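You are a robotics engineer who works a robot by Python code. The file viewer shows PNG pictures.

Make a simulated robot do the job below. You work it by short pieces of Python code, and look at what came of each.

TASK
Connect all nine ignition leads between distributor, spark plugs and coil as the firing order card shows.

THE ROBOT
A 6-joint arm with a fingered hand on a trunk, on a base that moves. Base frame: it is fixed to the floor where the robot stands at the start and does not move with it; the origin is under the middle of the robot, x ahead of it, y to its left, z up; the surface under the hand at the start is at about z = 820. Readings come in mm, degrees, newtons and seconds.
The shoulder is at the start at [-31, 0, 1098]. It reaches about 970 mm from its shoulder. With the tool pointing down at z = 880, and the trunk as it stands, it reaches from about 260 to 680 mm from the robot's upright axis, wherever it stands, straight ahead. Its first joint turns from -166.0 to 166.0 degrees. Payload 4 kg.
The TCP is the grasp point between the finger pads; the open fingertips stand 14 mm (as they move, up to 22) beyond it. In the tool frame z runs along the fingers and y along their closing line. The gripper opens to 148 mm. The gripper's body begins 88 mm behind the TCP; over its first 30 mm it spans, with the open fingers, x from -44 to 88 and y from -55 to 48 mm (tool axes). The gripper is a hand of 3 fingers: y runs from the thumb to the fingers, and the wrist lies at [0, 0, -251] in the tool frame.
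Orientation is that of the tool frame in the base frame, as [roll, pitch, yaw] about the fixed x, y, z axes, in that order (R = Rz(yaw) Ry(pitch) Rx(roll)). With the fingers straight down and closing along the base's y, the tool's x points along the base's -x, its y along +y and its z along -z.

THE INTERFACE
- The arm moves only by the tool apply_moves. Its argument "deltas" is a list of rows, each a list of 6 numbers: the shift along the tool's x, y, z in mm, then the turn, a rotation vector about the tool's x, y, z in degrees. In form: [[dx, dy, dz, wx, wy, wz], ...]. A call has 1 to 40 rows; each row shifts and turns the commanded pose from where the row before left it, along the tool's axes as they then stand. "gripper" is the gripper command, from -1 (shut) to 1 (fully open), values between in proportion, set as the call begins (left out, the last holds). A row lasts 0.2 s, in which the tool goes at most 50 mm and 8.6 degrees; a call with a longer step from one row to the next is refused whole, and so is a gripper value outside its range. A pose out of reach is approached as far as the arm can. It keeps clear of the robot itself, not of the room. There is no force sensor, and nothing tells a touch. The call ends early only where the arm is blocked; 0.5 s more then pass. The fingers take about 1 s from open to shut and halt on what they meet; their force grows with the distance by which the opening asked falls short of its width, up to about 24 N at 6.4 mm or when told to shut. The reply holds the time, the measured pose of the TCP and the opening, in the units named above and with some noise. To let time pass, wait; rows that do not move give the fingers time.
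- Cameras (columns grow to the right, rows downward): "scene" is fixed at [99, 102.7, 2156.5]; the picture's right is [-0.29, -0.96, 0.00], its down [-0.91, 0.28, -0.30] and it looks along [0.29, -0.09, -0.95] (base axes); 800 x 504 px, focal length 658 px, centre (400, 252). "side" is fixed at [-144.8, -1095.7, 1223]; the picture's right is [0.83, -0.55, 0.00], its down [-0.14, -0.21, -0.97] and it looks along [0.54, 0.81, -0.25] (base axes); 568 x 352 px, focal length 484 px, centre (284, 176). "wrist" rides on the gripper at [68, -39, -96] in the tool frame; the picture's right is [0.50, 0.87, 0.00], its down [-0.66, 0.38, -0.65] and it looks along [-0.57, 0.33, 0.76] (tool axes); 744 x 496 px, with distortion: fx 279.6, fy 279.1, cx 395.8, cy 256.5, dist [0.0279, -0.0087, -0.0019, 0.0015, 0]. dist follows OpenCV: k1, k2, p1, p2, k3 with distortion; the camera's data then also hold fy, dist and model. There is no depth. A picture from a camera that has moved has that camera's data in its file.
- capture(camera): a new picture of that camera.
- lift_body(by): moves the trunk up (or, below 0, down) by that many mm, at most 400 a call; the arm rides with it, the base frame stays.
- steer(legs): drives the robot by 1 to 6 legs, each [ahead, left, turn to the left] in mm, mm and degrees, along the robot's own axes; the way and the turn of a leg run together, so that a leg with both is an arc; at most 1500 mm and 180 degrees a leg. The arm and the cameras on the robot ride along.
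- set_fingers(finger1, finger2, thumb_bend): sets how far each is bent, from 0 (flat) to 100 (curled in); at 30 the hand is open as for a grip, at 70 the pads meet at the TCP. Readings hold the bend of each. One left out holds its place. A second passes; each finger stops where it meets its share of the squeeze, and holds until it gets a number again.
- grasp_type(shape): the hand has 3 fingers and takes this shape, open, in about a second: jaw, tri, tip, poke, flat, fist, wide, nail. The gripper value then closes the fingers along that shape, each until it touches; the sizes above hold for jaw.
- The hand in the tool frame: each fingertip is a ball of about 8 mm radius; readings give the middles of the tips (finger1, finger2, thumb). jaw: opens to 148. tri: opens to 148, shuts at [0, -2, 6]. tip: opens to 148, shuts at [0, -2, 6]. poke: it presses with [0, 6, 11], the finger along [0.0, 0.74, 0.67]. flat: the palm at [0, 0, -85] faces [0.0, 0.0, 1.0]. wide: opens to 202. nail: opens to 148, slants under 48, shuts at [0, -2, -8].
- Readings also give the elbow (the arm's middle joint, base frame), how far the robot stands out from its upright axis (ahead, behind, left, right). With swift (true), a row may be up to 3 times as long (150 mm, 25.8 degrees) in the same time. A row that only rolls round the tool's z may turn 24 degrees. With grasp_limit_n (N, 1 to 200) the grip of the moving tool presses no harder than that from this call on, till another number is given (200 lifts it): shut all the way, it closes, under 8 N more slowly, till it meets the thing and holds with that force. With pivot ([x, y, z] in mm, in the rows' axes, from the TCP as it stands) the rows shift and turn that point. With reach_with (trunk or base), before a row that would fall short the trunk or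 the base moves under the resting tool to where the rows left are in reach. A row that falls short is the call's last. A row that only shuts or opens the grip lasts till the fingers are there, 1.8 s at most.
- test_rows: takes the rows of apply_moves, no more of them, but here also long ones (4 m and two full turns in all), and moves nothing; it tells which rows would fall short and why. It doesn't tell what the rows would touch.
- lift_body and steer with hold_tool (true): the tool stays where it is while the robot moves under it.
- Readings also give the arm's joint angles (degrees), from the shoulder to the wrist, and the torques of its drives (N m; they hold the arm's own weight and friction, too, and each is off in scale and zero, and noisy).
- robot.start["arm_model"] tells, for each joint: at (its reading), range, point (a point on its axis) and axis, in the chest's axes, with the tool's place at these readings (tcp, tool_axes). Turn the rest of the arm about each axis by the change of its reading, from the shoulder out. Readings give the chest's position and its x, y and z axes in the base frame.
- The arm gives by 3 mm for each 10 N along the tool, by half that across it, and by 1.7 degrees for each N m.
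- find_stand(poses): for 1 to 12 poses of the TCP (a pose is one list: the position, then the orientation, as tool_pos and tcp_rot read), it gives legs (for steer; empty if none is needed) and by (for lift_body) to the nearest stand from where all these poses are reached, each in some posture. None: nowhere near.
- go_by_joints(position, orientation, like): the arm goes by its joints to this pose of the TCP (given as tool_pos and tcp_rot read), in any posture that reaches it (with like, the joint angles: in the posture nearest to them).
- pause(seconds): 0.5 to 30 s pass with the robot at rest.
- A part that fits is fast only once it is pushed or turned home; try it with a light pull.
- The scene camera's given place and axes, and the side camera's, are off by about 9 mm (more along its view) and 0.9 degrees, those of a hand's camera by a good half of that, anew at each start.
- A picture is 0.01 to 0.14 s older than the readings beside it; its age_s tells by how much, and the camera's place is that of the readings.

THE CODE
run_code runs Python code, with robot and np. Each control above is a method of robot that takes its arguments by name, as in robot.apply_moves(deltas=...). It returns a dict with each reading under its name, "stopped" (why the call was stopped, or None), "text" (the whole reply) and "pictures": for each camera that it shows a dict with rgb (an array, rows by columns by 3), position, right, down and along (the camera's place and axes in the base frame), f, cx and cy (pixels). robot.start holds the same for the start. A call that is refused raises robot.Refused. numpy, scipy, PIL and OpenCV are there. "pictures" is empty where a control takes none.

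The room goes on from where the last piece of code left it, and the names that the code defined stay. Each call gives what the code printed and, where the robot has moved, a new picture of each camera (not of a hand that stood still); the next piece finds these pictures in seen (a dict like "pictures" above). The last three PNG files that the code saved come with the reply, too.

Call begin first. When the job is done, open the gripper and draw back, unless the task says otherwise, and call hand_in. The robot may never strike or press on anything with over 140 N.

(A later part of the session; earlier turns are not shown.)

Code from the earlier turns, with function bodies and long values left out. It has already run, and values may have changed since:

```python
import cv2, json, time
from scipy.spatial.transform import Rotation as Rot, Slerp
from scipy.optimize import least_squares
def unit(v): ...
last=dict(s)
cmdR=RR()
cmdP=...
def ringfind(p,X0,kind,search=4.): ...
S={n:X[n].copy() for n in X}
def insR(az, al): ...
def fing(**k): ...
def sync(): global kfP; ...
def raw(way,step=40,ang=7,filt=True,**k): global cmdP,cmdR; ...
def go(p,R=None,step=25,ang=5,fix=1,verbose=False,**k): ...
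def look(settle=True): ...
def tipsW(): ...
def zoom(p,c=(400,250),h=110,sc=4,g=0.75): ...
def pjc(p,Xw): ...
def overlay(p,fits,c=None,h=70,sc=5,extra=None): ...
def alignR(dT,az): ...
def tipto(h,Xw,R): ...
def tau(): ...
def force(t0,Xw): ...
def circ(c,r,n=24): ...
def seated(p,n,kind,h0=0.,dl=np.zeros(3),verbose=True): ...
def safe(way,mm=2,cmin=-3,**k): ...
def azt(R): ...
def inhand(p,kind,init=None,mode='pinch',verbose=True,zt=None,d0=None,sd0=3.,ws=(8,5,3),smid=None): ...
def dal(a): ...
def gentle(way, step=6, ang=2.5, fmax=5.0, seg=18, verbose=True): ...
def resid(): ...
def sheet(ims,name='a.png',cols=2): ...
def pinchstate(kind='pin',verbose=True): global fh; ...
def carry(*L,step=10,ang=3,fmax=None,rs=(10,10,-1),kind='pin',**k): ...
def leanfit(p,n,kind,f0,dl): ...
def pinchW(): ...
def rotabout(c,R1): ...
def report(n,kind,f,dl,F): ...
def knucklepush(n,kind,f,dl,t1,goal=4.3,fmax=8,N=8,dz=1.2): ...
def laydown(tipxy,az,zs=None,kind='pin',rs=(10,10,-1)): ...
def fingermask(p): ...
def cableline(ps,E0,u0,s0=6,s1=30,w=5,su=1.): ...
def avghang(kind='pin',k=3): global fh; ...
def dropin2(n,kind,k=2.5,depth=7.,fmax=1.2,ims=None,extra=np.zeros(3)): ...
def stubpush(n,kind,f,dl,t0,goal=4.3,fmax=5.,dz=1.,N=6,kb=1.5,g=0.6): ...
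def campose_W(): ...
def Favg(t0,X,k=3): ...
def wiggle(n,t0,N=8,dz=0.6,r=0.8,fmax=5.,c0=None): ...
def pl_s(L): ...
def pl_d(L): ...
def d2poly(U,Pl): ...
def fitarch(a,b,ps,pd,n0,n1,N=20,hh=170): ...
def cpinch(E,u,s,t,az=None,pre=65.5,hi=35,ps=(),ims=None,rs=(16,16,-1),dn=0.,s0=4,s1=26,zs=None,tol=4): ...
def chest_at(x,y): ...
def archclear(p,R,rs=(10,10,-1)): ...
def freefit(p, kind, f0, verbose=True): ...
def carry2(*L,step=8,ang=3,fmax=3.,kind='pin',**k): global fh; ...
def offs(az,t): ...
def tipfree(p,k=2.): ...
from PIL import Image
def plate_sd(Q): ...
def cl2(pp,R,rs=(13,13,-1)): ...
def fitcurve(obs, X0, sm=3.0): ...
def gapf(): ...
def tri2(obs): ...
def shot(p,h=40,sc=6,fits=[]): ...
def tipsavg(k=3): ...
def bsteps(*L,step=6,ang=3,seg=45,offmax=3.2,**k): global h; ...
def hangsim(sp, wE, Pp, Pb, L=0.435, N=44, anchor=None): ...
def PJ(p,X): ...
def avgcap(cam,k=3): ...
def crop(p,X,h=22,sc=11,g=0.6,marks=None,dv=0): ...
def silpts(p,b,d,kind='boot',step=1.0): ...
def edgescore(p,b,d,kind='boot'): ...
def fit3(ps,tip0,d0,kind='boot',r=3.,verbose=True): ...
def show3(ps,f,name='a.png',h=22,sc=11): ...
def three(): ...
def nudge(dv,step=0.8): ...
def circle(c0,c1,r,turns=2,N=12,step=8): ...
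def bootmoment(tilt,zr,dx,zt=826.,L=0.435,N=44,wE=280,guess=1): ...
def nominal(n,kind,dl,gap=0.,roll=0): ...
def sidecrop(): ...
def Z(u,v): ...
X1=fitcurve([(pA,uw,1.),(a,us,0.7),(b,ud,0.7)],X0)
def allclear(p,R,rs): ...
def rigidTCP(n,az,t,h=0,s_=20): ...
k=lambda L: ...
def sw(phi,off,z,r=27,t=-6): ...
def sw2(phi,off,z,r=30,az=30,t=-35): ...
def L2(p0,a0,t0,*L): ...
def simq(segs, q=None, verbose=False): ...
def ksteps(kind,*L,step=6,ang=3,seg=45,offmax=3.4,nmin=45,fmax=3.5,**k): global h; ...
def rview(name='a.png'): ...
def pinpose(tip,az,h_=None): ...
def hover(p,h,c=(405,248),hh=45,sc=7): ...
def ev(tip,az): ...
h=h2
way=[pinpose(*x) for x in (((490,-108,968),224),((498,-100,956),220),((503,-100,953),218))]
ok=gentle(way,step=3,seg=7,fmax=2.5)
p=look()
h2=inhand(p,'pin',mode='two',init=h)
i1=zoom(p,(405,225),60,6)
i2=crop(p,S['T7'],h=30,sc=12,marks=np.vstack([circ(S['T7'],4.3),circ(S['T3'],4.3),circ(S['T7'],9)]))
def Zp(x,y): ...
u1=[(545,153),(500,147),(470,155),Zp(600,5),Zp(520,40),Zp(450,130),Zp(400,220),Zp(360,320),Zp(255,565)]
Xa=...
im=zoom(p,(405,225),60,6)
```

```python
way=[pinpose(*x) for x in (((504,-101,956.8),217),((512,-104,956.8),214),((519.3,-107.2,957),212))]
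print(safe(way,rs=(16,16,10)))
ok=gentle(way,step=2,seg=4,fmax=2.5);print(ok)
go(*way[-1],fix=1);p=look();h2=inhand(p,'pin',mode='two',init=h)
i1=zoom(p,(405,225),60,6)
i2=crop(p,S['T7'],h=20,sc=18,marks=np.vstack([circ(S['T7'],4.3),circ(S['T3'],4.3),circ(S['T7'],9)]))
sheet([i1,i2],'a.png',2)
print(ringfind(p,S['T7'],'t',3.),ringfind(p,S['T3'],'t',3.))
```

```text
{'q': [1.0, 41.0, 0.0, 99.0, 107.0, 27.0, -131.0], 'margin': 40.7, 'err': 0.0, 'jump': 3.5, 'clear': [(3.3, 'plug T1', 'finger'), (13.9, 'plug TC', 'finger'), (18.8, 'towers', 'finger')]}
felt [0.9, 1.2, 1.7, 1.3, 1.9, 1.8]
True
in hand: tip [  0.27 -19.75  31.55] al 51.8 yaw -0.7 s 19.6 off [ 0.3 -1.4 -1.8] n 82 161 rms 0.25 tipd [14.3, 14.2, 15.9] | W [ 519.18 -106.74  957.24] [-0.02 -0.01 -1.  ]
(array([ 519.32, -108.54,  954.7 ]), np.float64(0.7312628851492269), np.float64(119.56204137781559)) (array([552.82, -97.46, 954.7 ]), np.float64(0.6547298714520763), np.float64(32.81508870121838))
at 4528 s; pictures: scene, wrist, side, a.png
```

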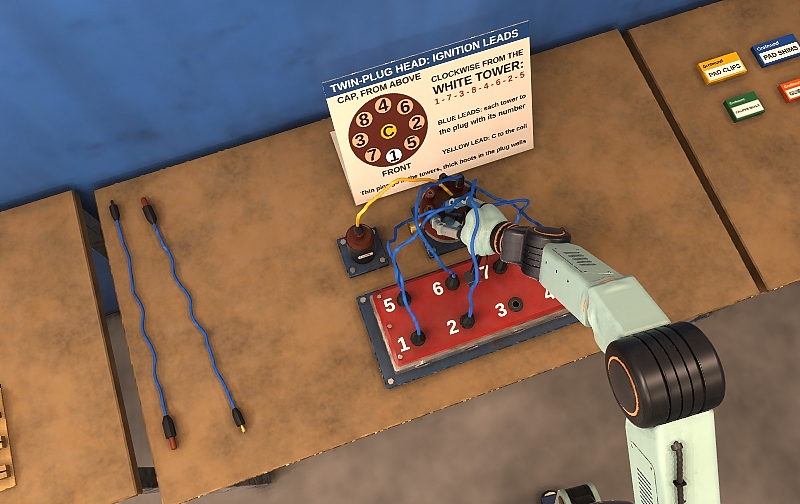

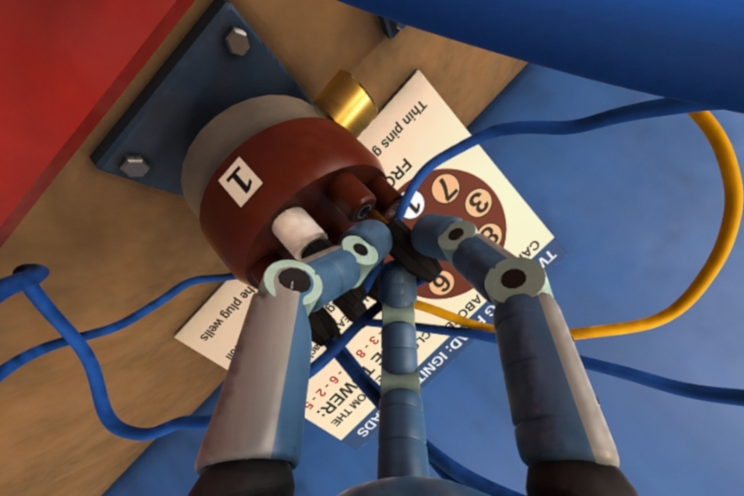

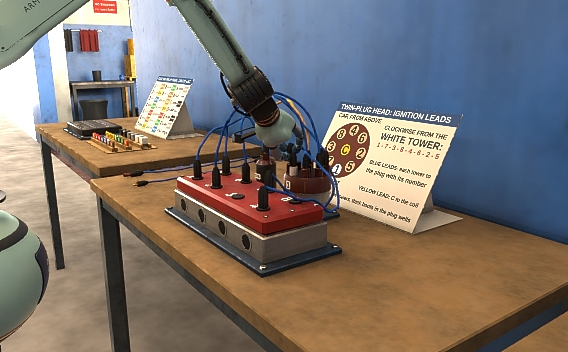

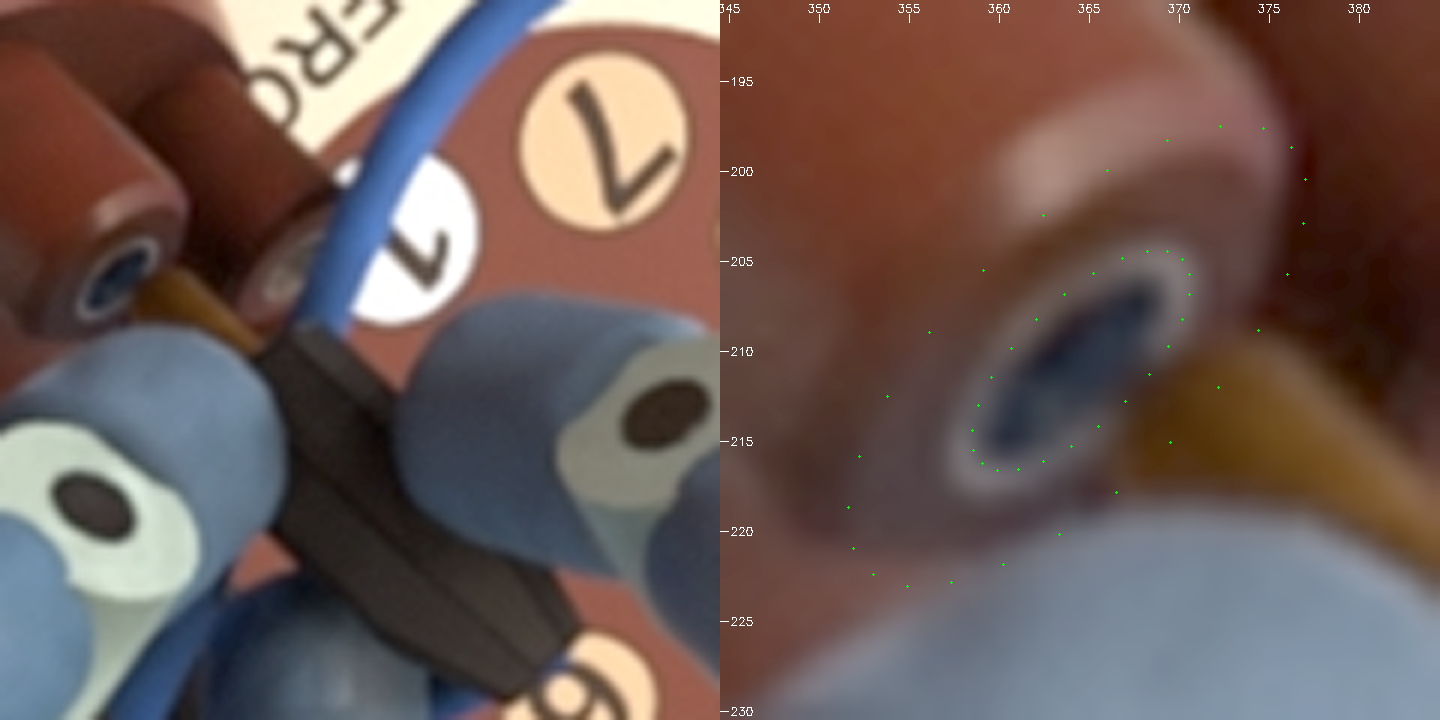

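```python
h=dict(h2);h['tip']=np.array([0.25,-19.8,31.8]);h['d']=unit(dal(51)+[-0.014,0,0]);R=alignR(h['d'],212)
tg=np.array([519.3,-108.4,954.7])
go(tipto(h,tg+[0,0,2.5],R),R,step=1,ang=1,fix=0);go(tipto(h,tg+[0,0,2.],R),R,step=1,fix=0)
t0=tau();p1=tipto(h,tg,R);ims=[]
def stepin(z0,z1,fmax,jam=None):
    log=[]
    for z in np.arange(z0,z1-0.01,-1.):
        raw([(p1+[0,0,z],R)],2,1,filt=False);F=force(t0,tg);log.append('%.0f:%.1f(%.1f,%.1f)'%(-z,F[2],F[0],F[1]))
        if F[2]>fmax or np.linalg.norm(F[:2])>6: break
    print(' '.join(log));return z
for zz in ((1,0),(-1,-2),(-3,-5)):
    z=stepin(*zz,3.5);p=look(False);ims.append(crop(p,S['T7']+[0,0,4],h=24,sc=10))
    if z>zz[1]: break
sheet(ims,'a.png',3)
```

```text
-1:0.0(-0.6,-0.1) -0:-0.2(0.2,0.2)
1:0.1(0.4,-0.6) 2:0.3(0.8,-0.5)
3:0.9(0.6,-0.8) 4:0.8(-0.5,-0.8) 5:1.7(-0.8,-0.4)
at 4533 s; pictures: scene, wrist, side, a.png
```

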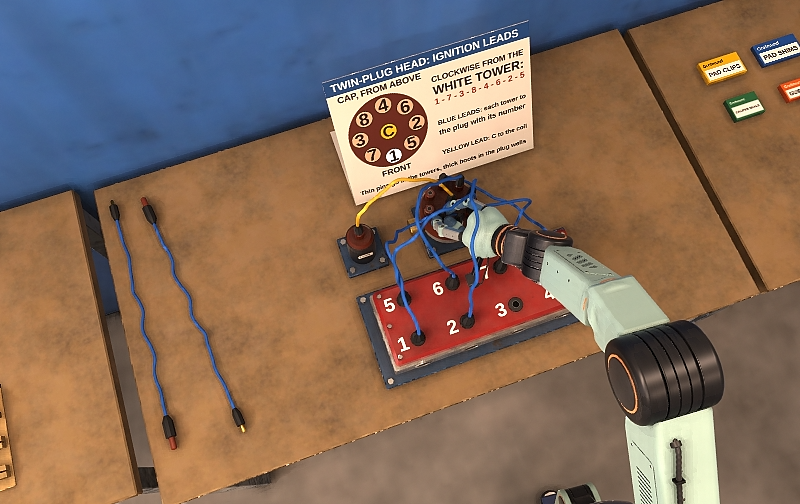

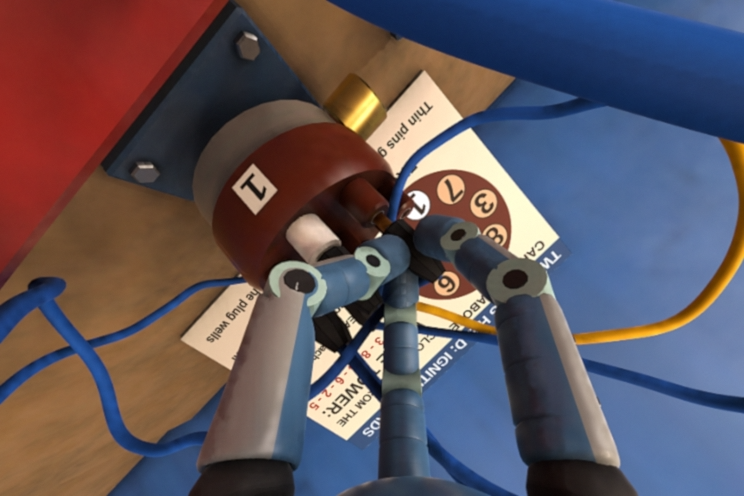

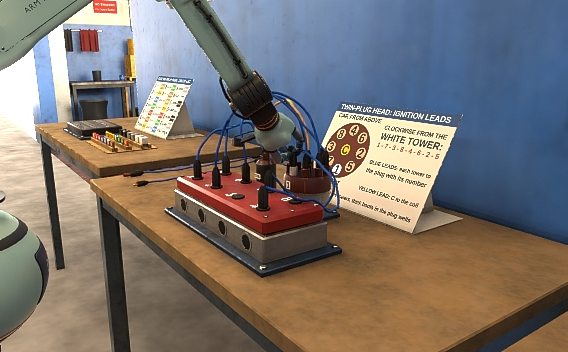

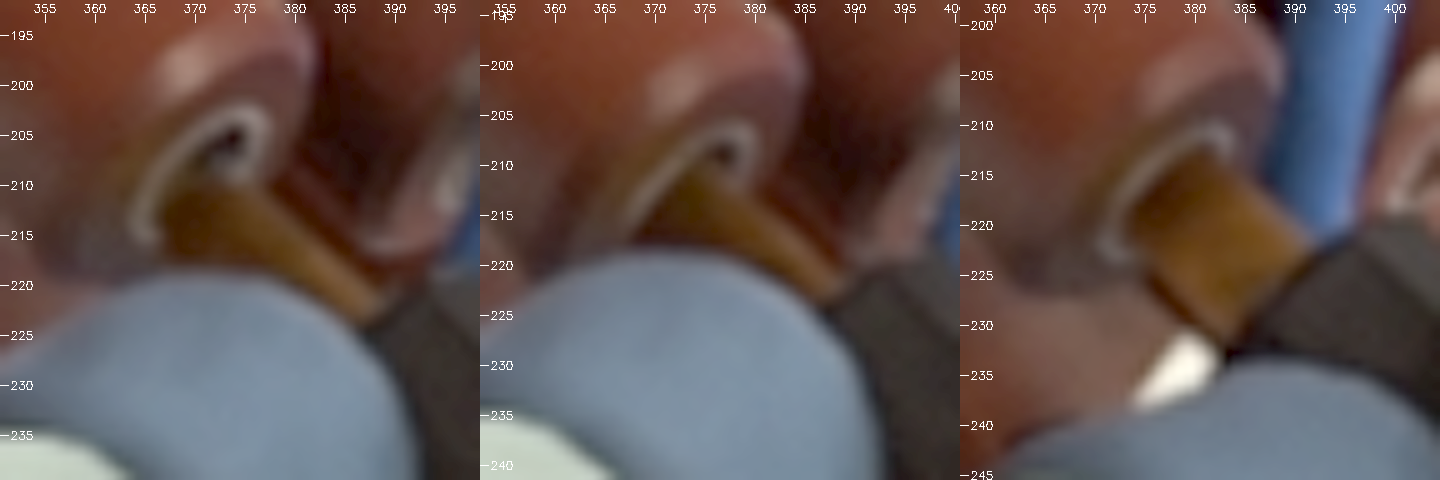

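```python
p=look();print(last['bend'],last['fingertips'],gapf(),force(t0,tg),resid())
h2=inhand(p,'pin',mode='two',init=h)
f=seated(p,'T7','pin',9,np.zeros(3))
sheet([zoom(p,(400,235),60,6,0.6),overlay(p,f,c=(400,235),h=60,sc=6)],'a.png',2)
print(tipsW())
```

```text
[64.0, 66.0, 69.0] [[15.3, 7.3, 9.7], [-13.5, 7.1, 7.4], [0.2, -3.3, 2.1]] 28.892386540401954 [-0.47 -0.29  1.64] 3.1922406820184666
in hand: tip [ -3.39 -14.62  37.4 ] al 44.0 yaw -5.6 s 21.9 off [ 0.7 -3.2 -2.9] n 89 153 rms 0.23 tipd [15.5, 14.6, 16.4] | W [ 527.7  -107.55  950.13] [ 0.15 -0.01 -0.99]
T7 gap 9.7 dir [-0.1  -0.01 -1.  ] 84 163
[[ 511.48  -96.12  984.88]
 [ 525.13 -121.57  985.76]
 [ 508.79 -115.55  981.21]]
at 4534 s; pictures: scene, wrist, side, a.png
```

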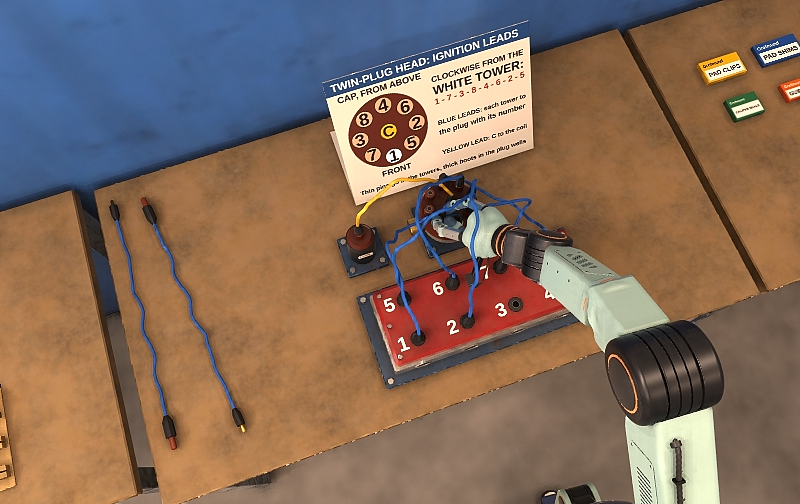

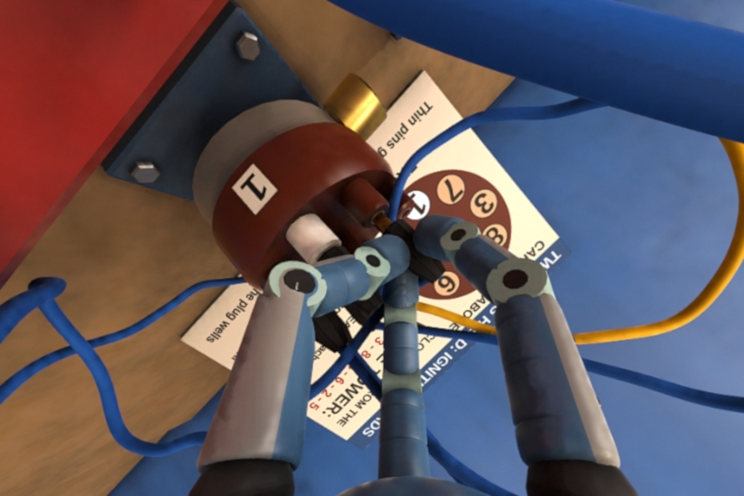

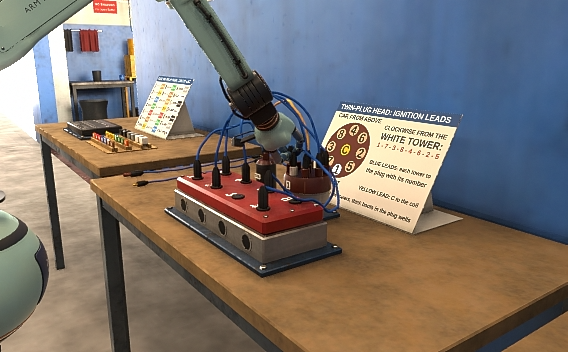

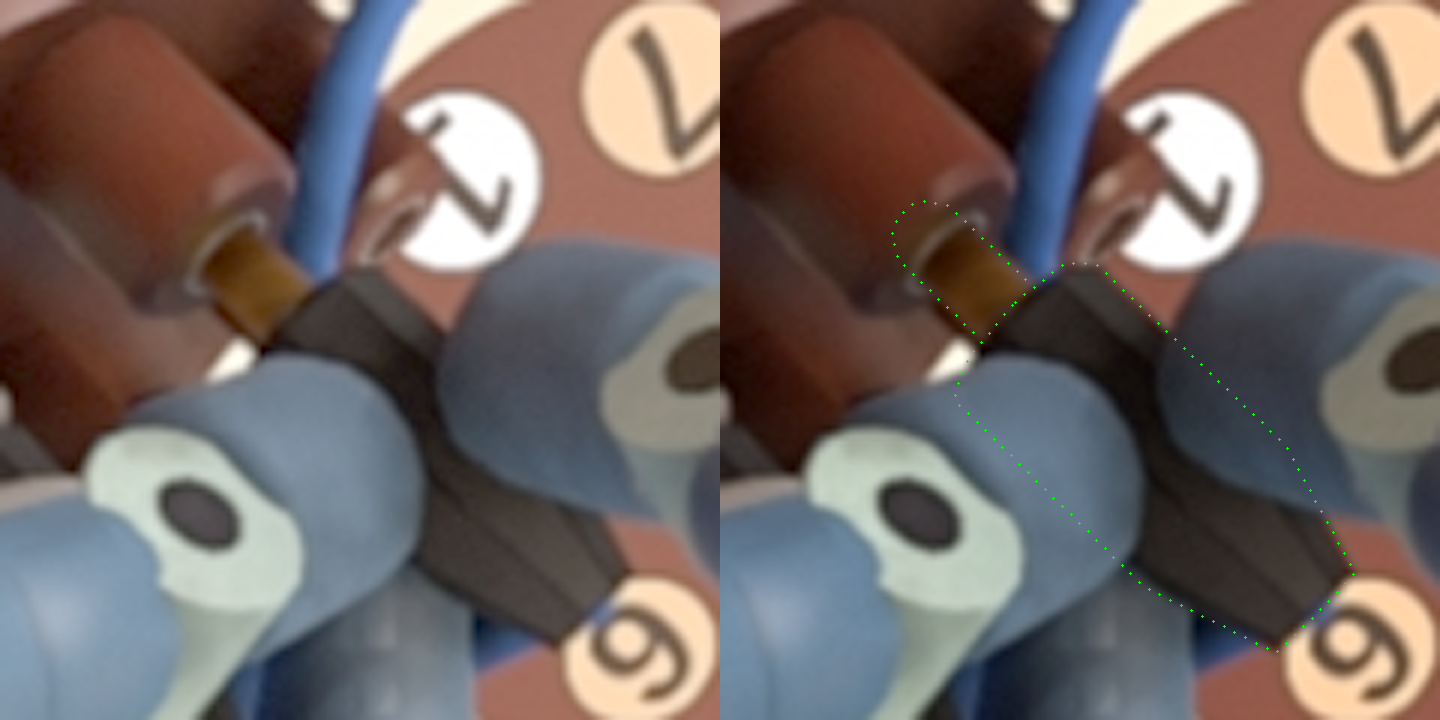

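```python
fing(finger1=70,finger2=70,thumb_bend=65)
p=look(False);print(gapf(),force(t0,tg),resid())
f=seated(p,'T7','pin',9,np.zeros(3))
sheet([zoom(p,(370,255),90,4,0.6),overlay(p,f,c=(400,235),h=60,sc=6)],'a.png',2)
print(tipsW())
```

```text
bend [64.0, 66.0, 65.0] tips [[15.3, 7.3, 9.7], [-11.9, 4.8, 8.0], [0.1, -11.5, 2.5]]
27.367498972321165 [0.15 0.12 2.48] 4.4828979037344565
T7 gap 9.2 dir [-0.06  0.   -1.  ] 89 162
[[ 511.48  -96.12  984.88]
 [ 523.43 -120.71  983.62]
 [ 504.68 -118.12  974.58]]
at 4534 s; pictures: scene, wrist, side, a.png
```

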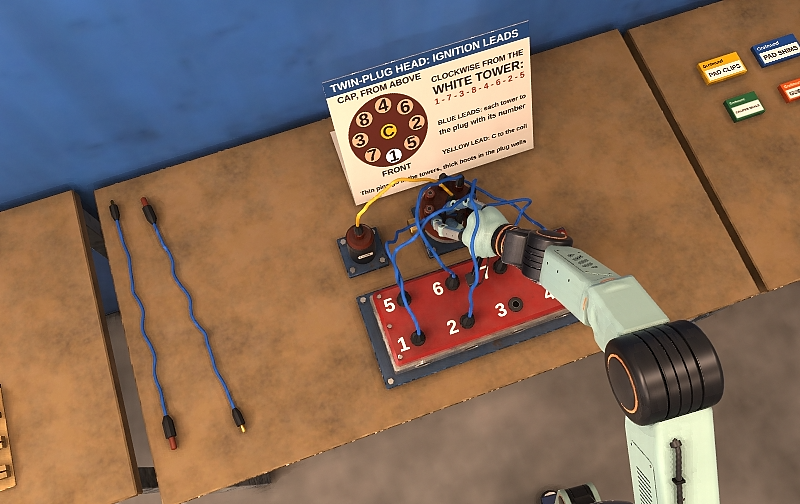

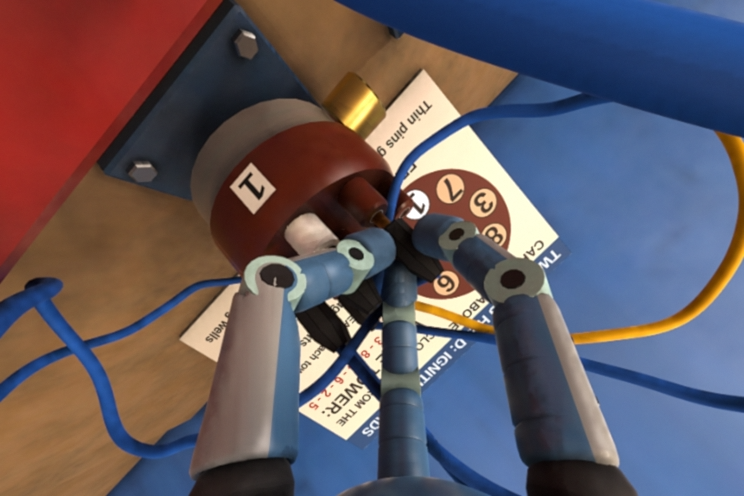

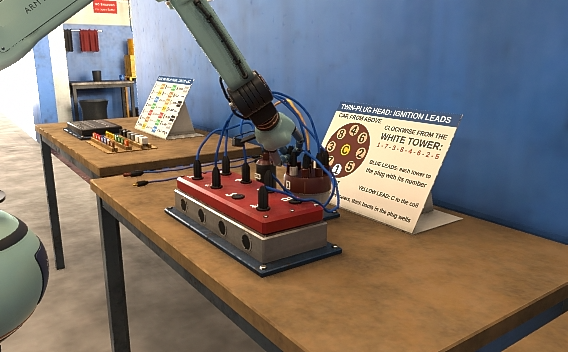

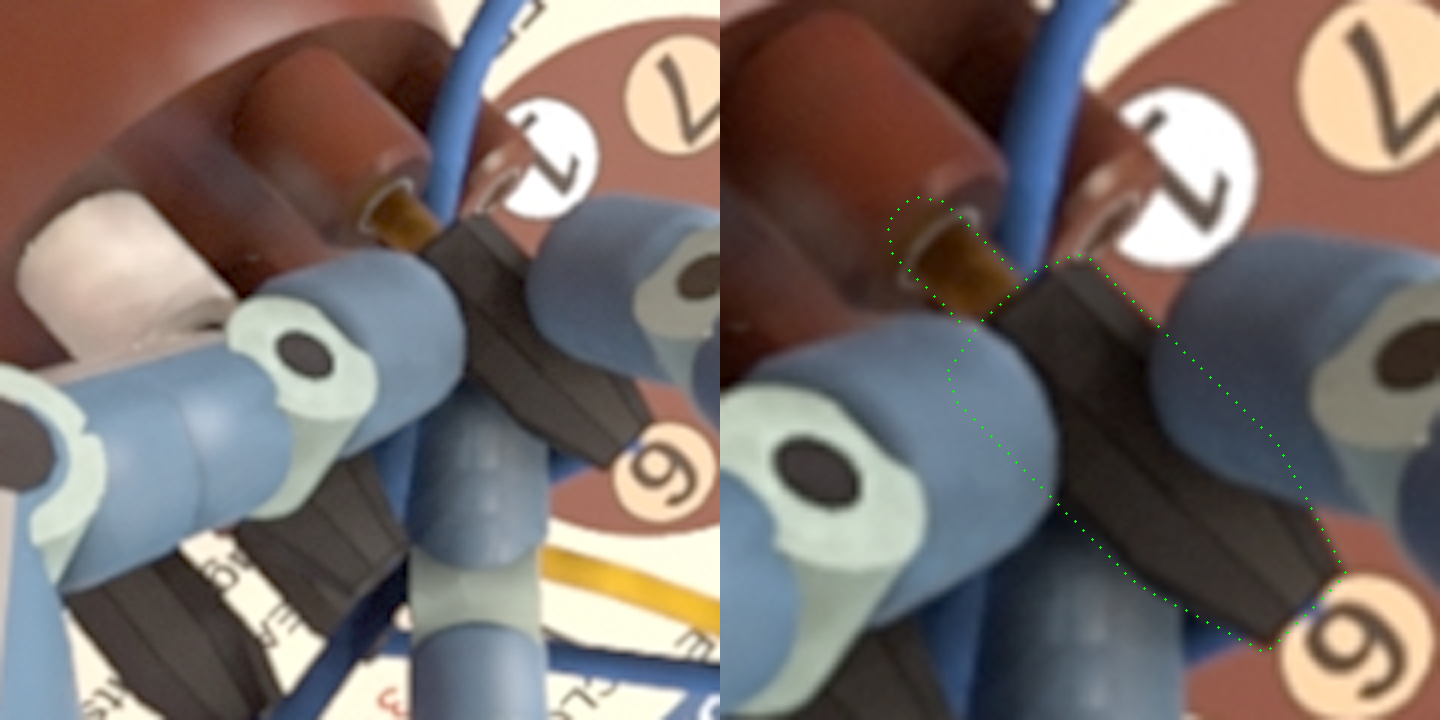

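```python
T=tipsW();mid=(T[0]+T[1])/2;R0=cmdR.copy();P0=cmdP.copy();print(azt(R0))
Rn=insR(210,43);w=Rot.from_matrix(Rn@R0.T).as_rotvec()
for i in range(1,5):
    Q=Rot.from_rotvec(w*i/4).as_matrix();raw([(mid+Q@(P0-mid),Q@R0)],1.5,1,filt=False)
    print(force(t0,tg),'%.1f'%resid(),last['fingertips'])
p=look(False);f=seated(p,'T7','pin',9,np.zeros(3))
sheet([zoom(p,(370,255),90,4,0.6),overlay(p,f,c=(400,235),h=60,sc=6)],'a.png',2)
print(tipsW(),gapf())
```

```text
(np.float64(212.0), np.float64(51.00274584567171))
[1.41 1.   0.12] 3.1 [[14.9, 5.9, 9.4], [-12.2, 5.0, 8.7], [0.1, -11.5, 2.5]]
[-0.64  1.15  2.32] 4.7 [[14.9, 5.9, 9.4], [-12.2, 5.0, 8.7], [0.1, -11.5, 2.5]]
[-0.07  2.21  1.04] 4.9 [[14.9, 5.9, 9.4], [-12.2, 5.0, 8.7], [0.1, -11.5, 2.5]]
[0.   2.18 1.07] 4.3 [[14.9, 5.9, 9.4], [-12.2, 5.0, 8.7], [0.1, -11.5, 2.5]]
T7 gap 8.6 dir [-0.07  0.02 -1.  ] 93 158
[[ 511.09  -96.85  983.74]
 [ 523.65 -120.88  983.64]
 [ 503.39 -118.38  976.92]] 27.123974634997726
at 4538 s; pictures: scene, wrist, side, a.png
```

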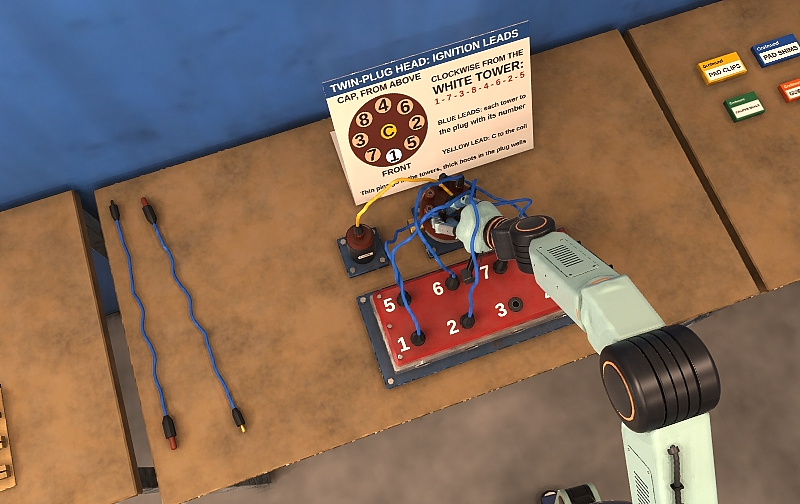

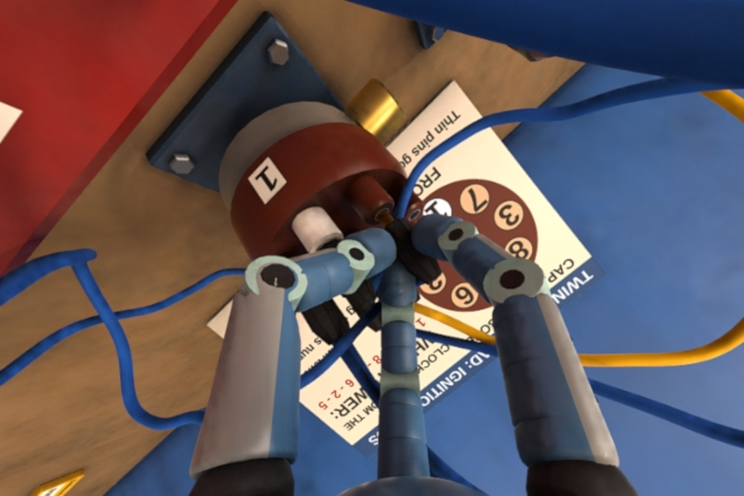

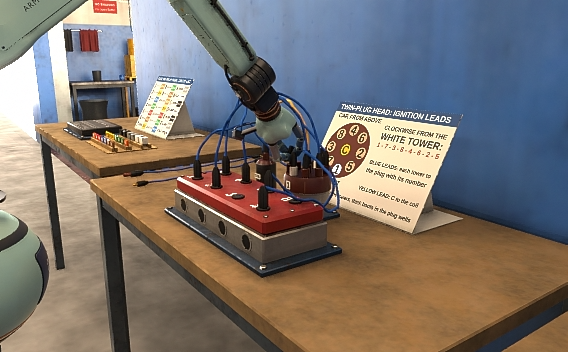

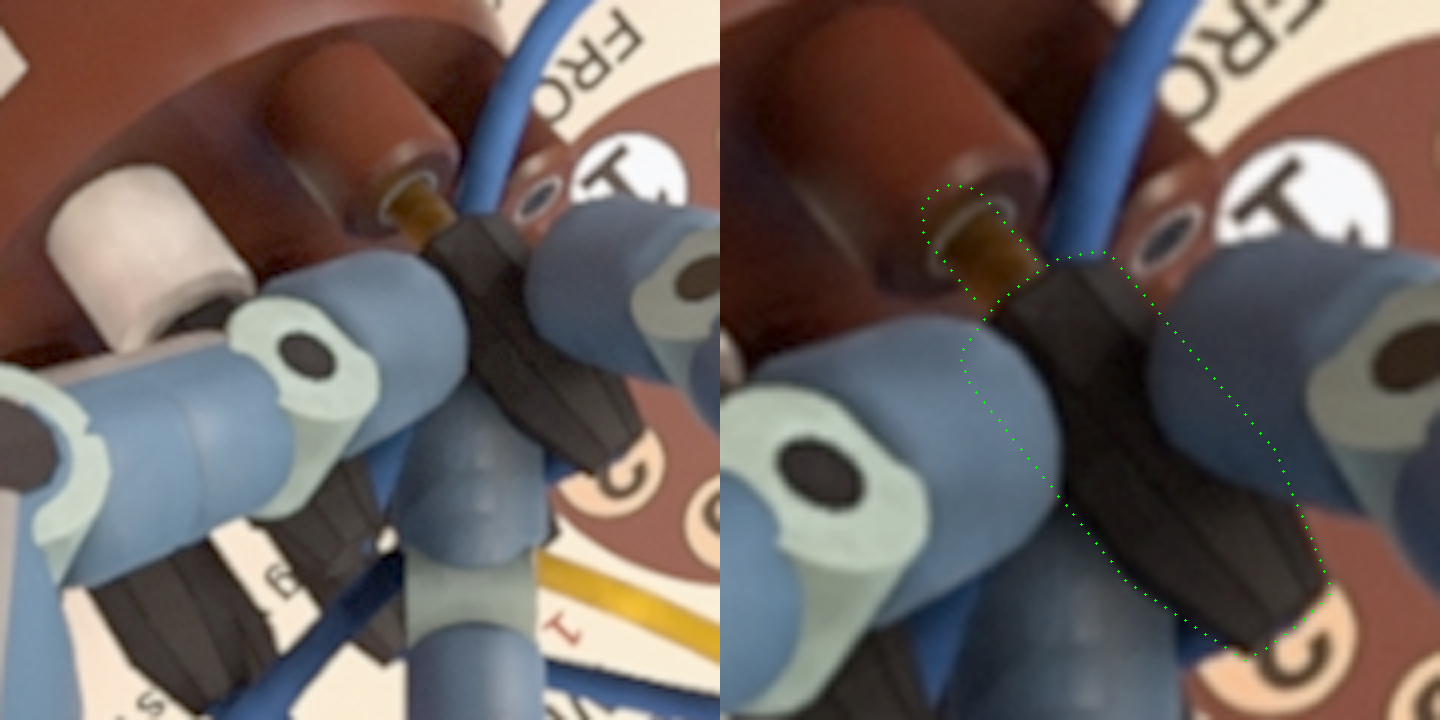

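```python
t1=tau();P0=cmdP.copy();log=[];ims=[]
for z in np.arange(1,4.1,1.):
    raw([(P0+[-0.2*z,0.1*z,-z],None)],2,1,filt=False);F=force(t1,tg);log.append('%.0f:%.1f(%.1f,%.1f)g%.1f'%(z,F[2],F[0],F[1],gapf()))
    if F[2]>8 or np.linalg.norm(F[:2])>5 or gapf()<25.5: break
print(' '.join(log))
p=look(False);f=seated(p,'T7','pin',5,np.zeros(3))
sheet([zoom(p,(385,245),60,6,0.6),overlay(p,f,c=(400,235),h=60,sc=6)],'a.png',2)
print(tipsW(),gapf())
```

```text
1:0.1(0.5,0.6)g27.3 2:1.4(0.5,0.6)g27.3 3:2.6(-0.2,-0.1)g26.3 4:3.6(-2.0,-0.7)g26.3
T7 gap 5.3 dir [-0.04  0.01 -1.  ] 77 157
[[ 510.89  -97.03  980.23]
 [ 522.85 -120.48  979.64]
 [ 502.59 -117.98  972.92]] 26.341981702218227
at 4540 s; pictures: scene, wrist, side, a.png
```

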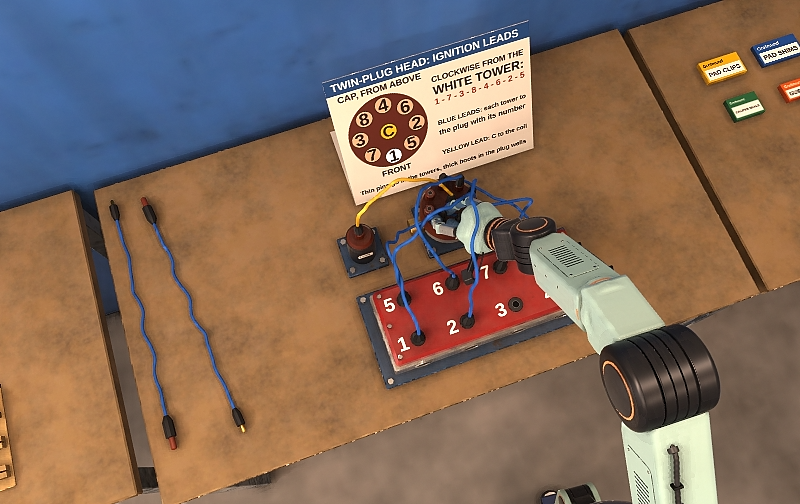

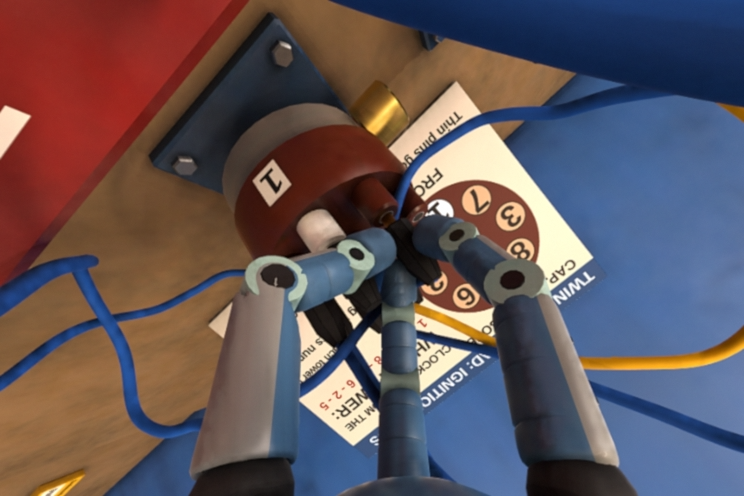

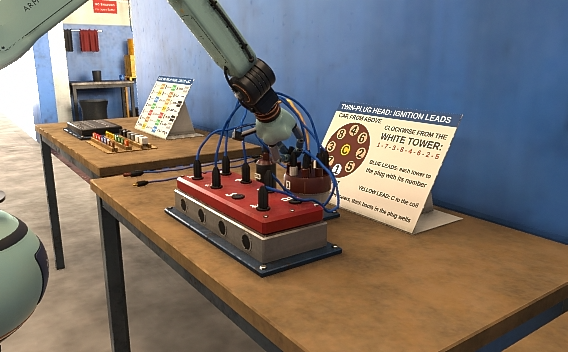

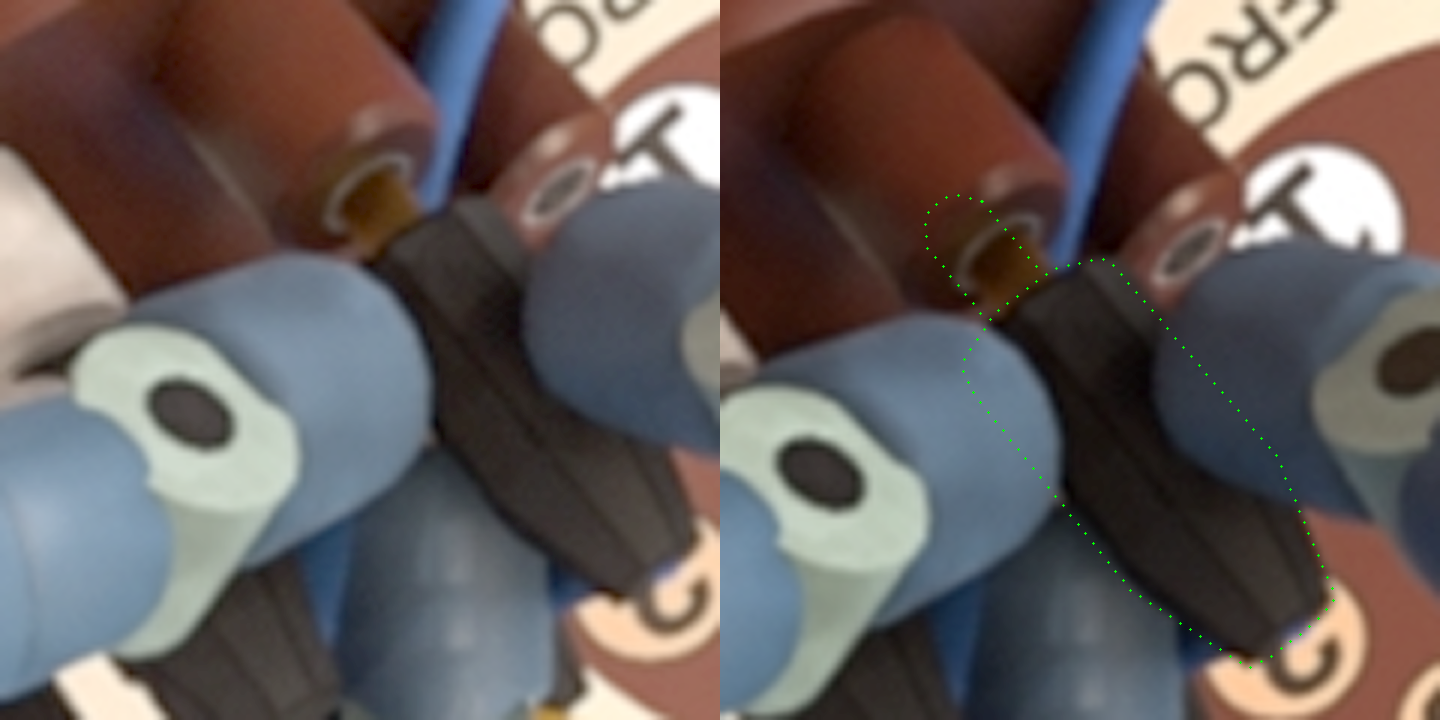

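```python
P0=cmdP.copy();log=[]
for z in np.arange(1,9.1,1.):
    raw([(P0+[0.1*z,0.05*z,-z],None)],2,1,filt=False);F=force(t1,tg);log.append('%.0f:%.1f(%.1f,%.1f)g%.1f'%(z,F[2],F[0],F[1],gapf()))
    if F[2]>15 or np.linalg.norm(F[:2])>7.5 or gapf()<23: break
print(' '.join(log))
p=look(False);f=seated(p,'T7','pin',1,np.zeros(3))
sheet([zoom(p,(385,245),60,6,0.6),overlay(p,f,c=(400,235),h=60,sc=6)],'a.png',2)
print(tipsW(),gapf())
```

```text
1:3.1(-0.9,-0.9)g26.3 2:2.8(-0.6,-0.9)g26.3 3:4.3(-0.6,-1.1)g26.3 4:5.0(-0.8,-1.3)g27.0 5:4.7(-0.7,-1.1)g27.0 6:7.0(-2.4,-2.1)g27.6 7:6.1(-1.1,-0.0)g27.6 8:7.7(-1.3,0.0)g27.2 9:8.7(-2.5,-0.3)g27.2
T7 gap -1.3 dir [-0.03 -0.03 -1.  ] 56 161
[[ 512.68  -94.91  972.59]
 [ 524.08 -119.62  972.47]
 [ 503.49 -117.53  963.92]] 27.213599541405763
at 4544 s; pictures: scene, wrist, side, a.png
```

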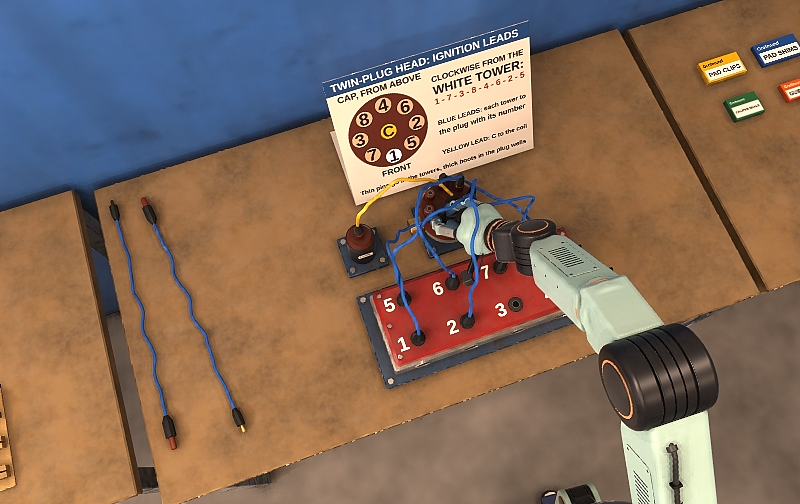

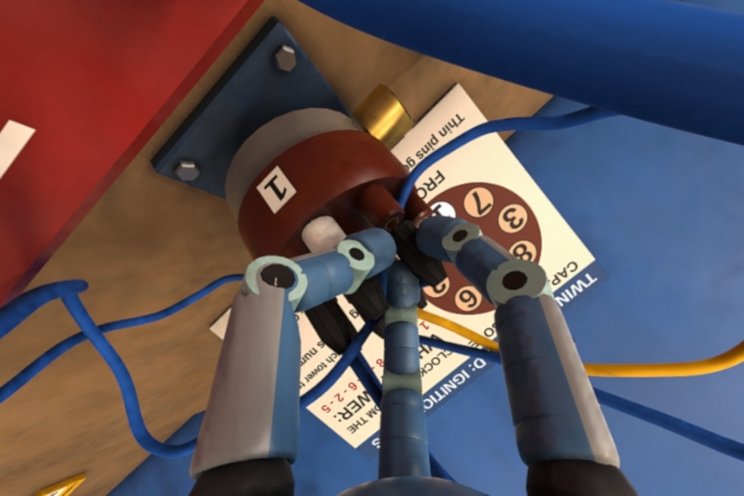

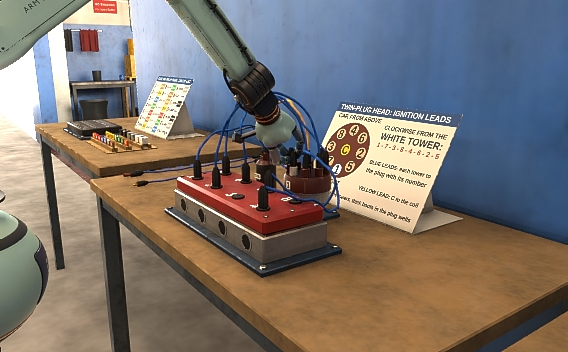

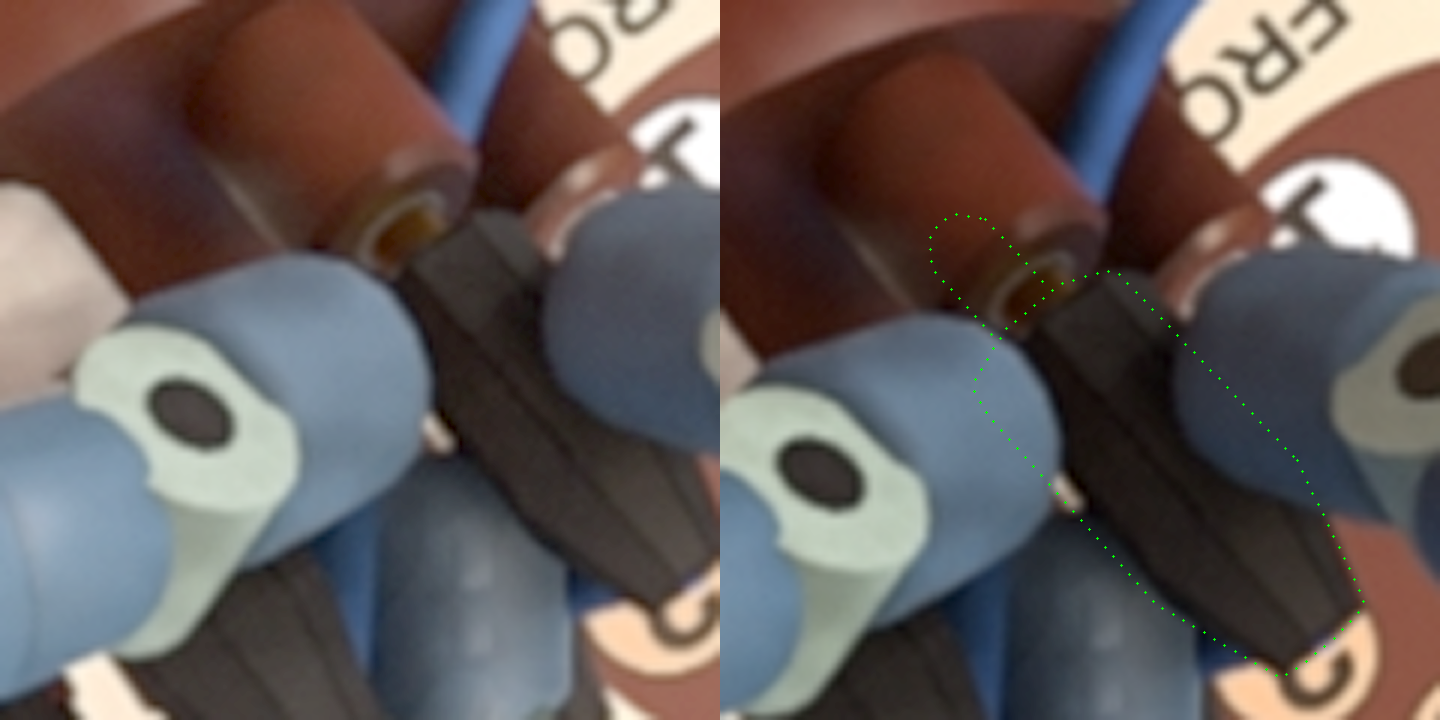

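```python
P0=cmdP.copy();log=[]
for z in np.arange(1,9.1,1.):
    raw([(P0+[-0.15*z,0,-z],None)],2,1,filt=False);F=force(t1,tg);log.append('%.0f:%.1f(%.1f,%.1f)g%.1f'%(z,F[2],F[0],F[1],gapf()))
    if F[2]>19 or np.linalg.norm(F[:2])>7.5 or gapf()<23: break
print(' '.join(log))
p=look(False)
sheet([zoom(p,(385,245),60,6,0.6),overlay(p,nominal('T7','pin',np.zeros(3)),c=(400,235),h=60,sc=6)],'a.png',2)
print(tipsW(),gapf())
```

```text
1:9.7(-2.3,-0.2)g27.2 2:10.7(-3.1,-1.7)g26.9 3:12.1(-4.7,-2.5)g26.9 4:11.7(-2.9,-1.8)g27.0 5:12.8(-2.9,-2.3)g25.9 6:10.7(-4.0,-2.3)g28.6 7:11.2(-4.1,-2.6)g28.2 8:10.0(-2.3,-1.9)g28.2 9:11.9(-2.4,-2.7)g27.7
[[ 511.95  -94.9   964.92]
 [ 524.03 -119.79  963.07]
 [ 502.14 -117.53  954.92]] 27.731750756127894
at 4548 s; pictures: scene, wrist, side, a.png
```

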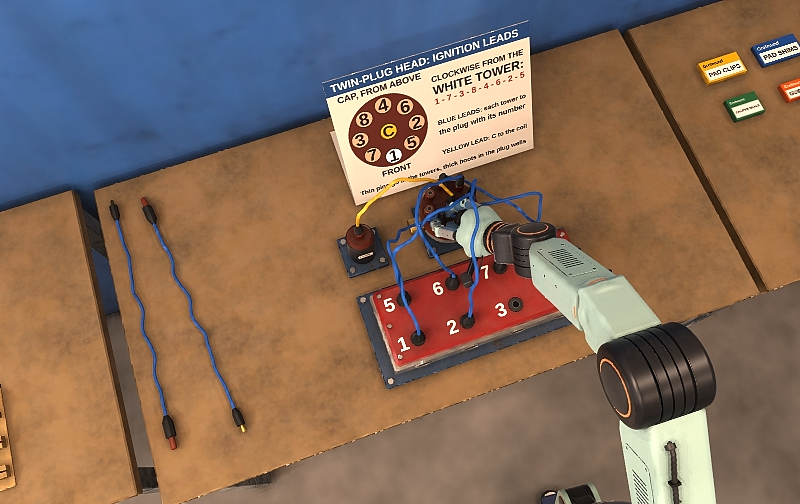

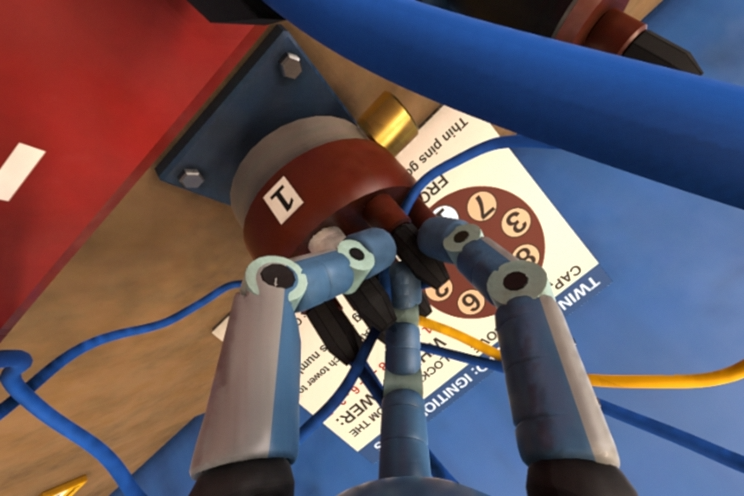

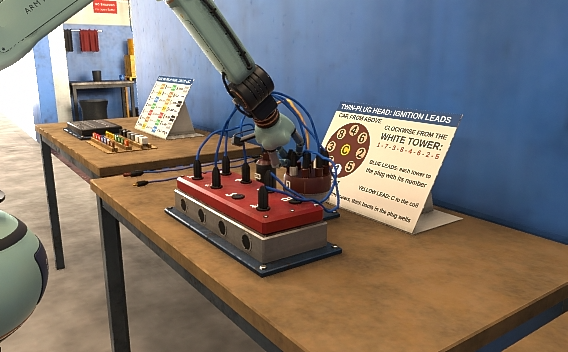

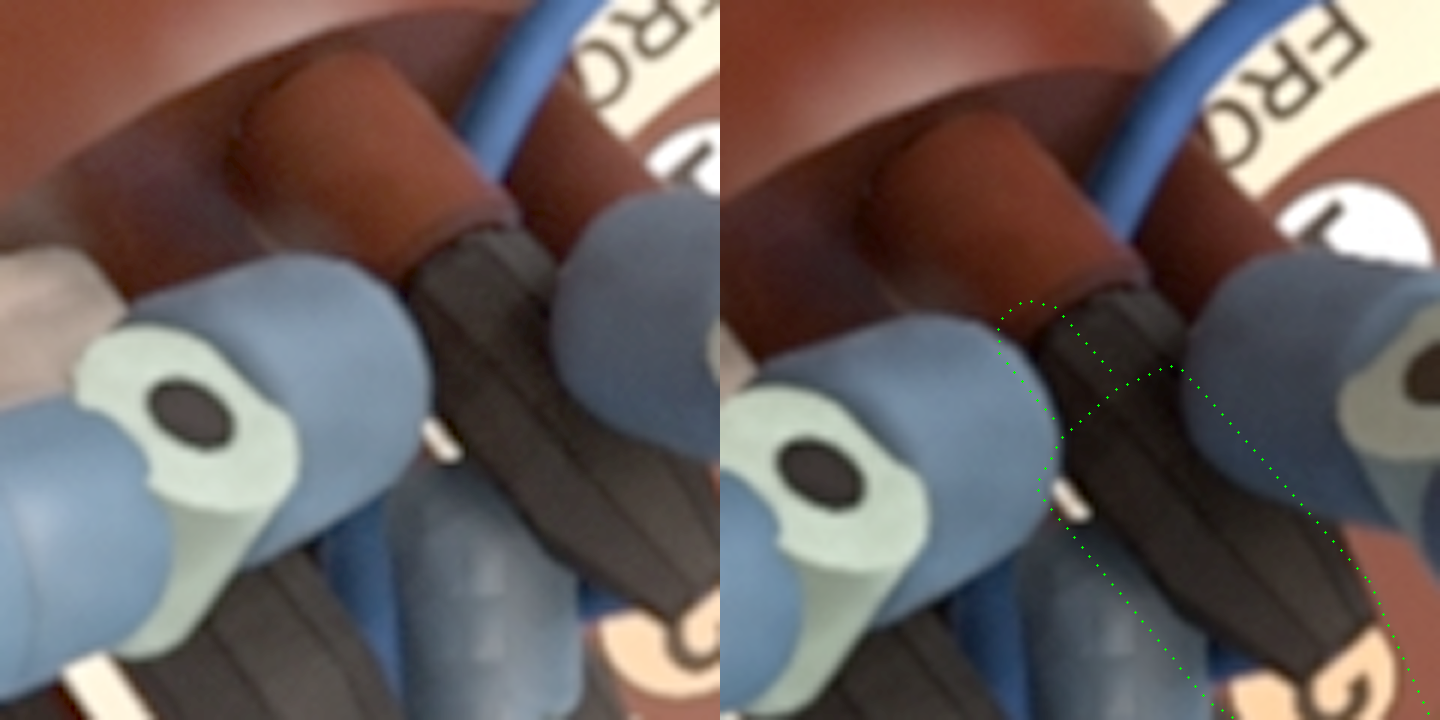

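```python
P0=cmdP.copy();log=[]
for z in np.arange(1,5.1,1.):
    raw([(P0+[-0.2*z,-0.1*z,-z],None)],2,1,filt=False);F=force(t1,tg);log.append('%.0f:%.1f(%.1f,%.1f)g%.1f'%(z,F[2],F[0],F[1],gapf()))
    if F[2]>16.5 or np.linalg.norm(F[:2])>7.5 or gapf()<23: break
print(' '.join(log))
p=look(False);i1=zoom(p,(400,245),50,6,0.6)
log=[]
for i in range(8):
    raw([(cmdP+[0.2,0.1,2],None)],2,1,filt=False);F=force(t1,tg);log.append('%.1f'%F[2])
    if F[2]<2.: break
print(log,cmdP)
fing(finger1=63,finger2=64,thumb_bend=64);sync();print(force(t1,tg),resid())
p=look();sheet([i1,zoom(p,(400,245),50,6,0.6),overlay(p,nominal('T7','pin',np.zeros(3)),c=(400,245),h=50,sc=6)],'a.png',3)
print(tipsW())
```

```text
1:13.5(-3.3,-2.4)g27.1 2:13.5(-2.7,-2.5)g27.1 3:14.8(-3.3,-2.5)g27.7 4:15.5(-4.2,-2.4)g27.1 5:14.3(-2.5,-0.7)g26.9
['11.5', '10.1', '8.1', '5.6', '3.5', '0.6'] [ 508.2  -114.16  971.6 ]
bend [63.0, 65.0, 64.0] tips [[18.2, 9.3, 7.4], [-14.2, 8.5, 6.3], [-0.6, -19.3, 6.1]]
[-0.86 -1.71 -0.82] 1.9931482641621774
[[ 509.19  -94.1   974.31]
 [ 524.28 -122.81  974.62]
 [ 499.76 -121.33  955.79]]
at 4556 s; pictures: scene, wrist, side, a.png
```

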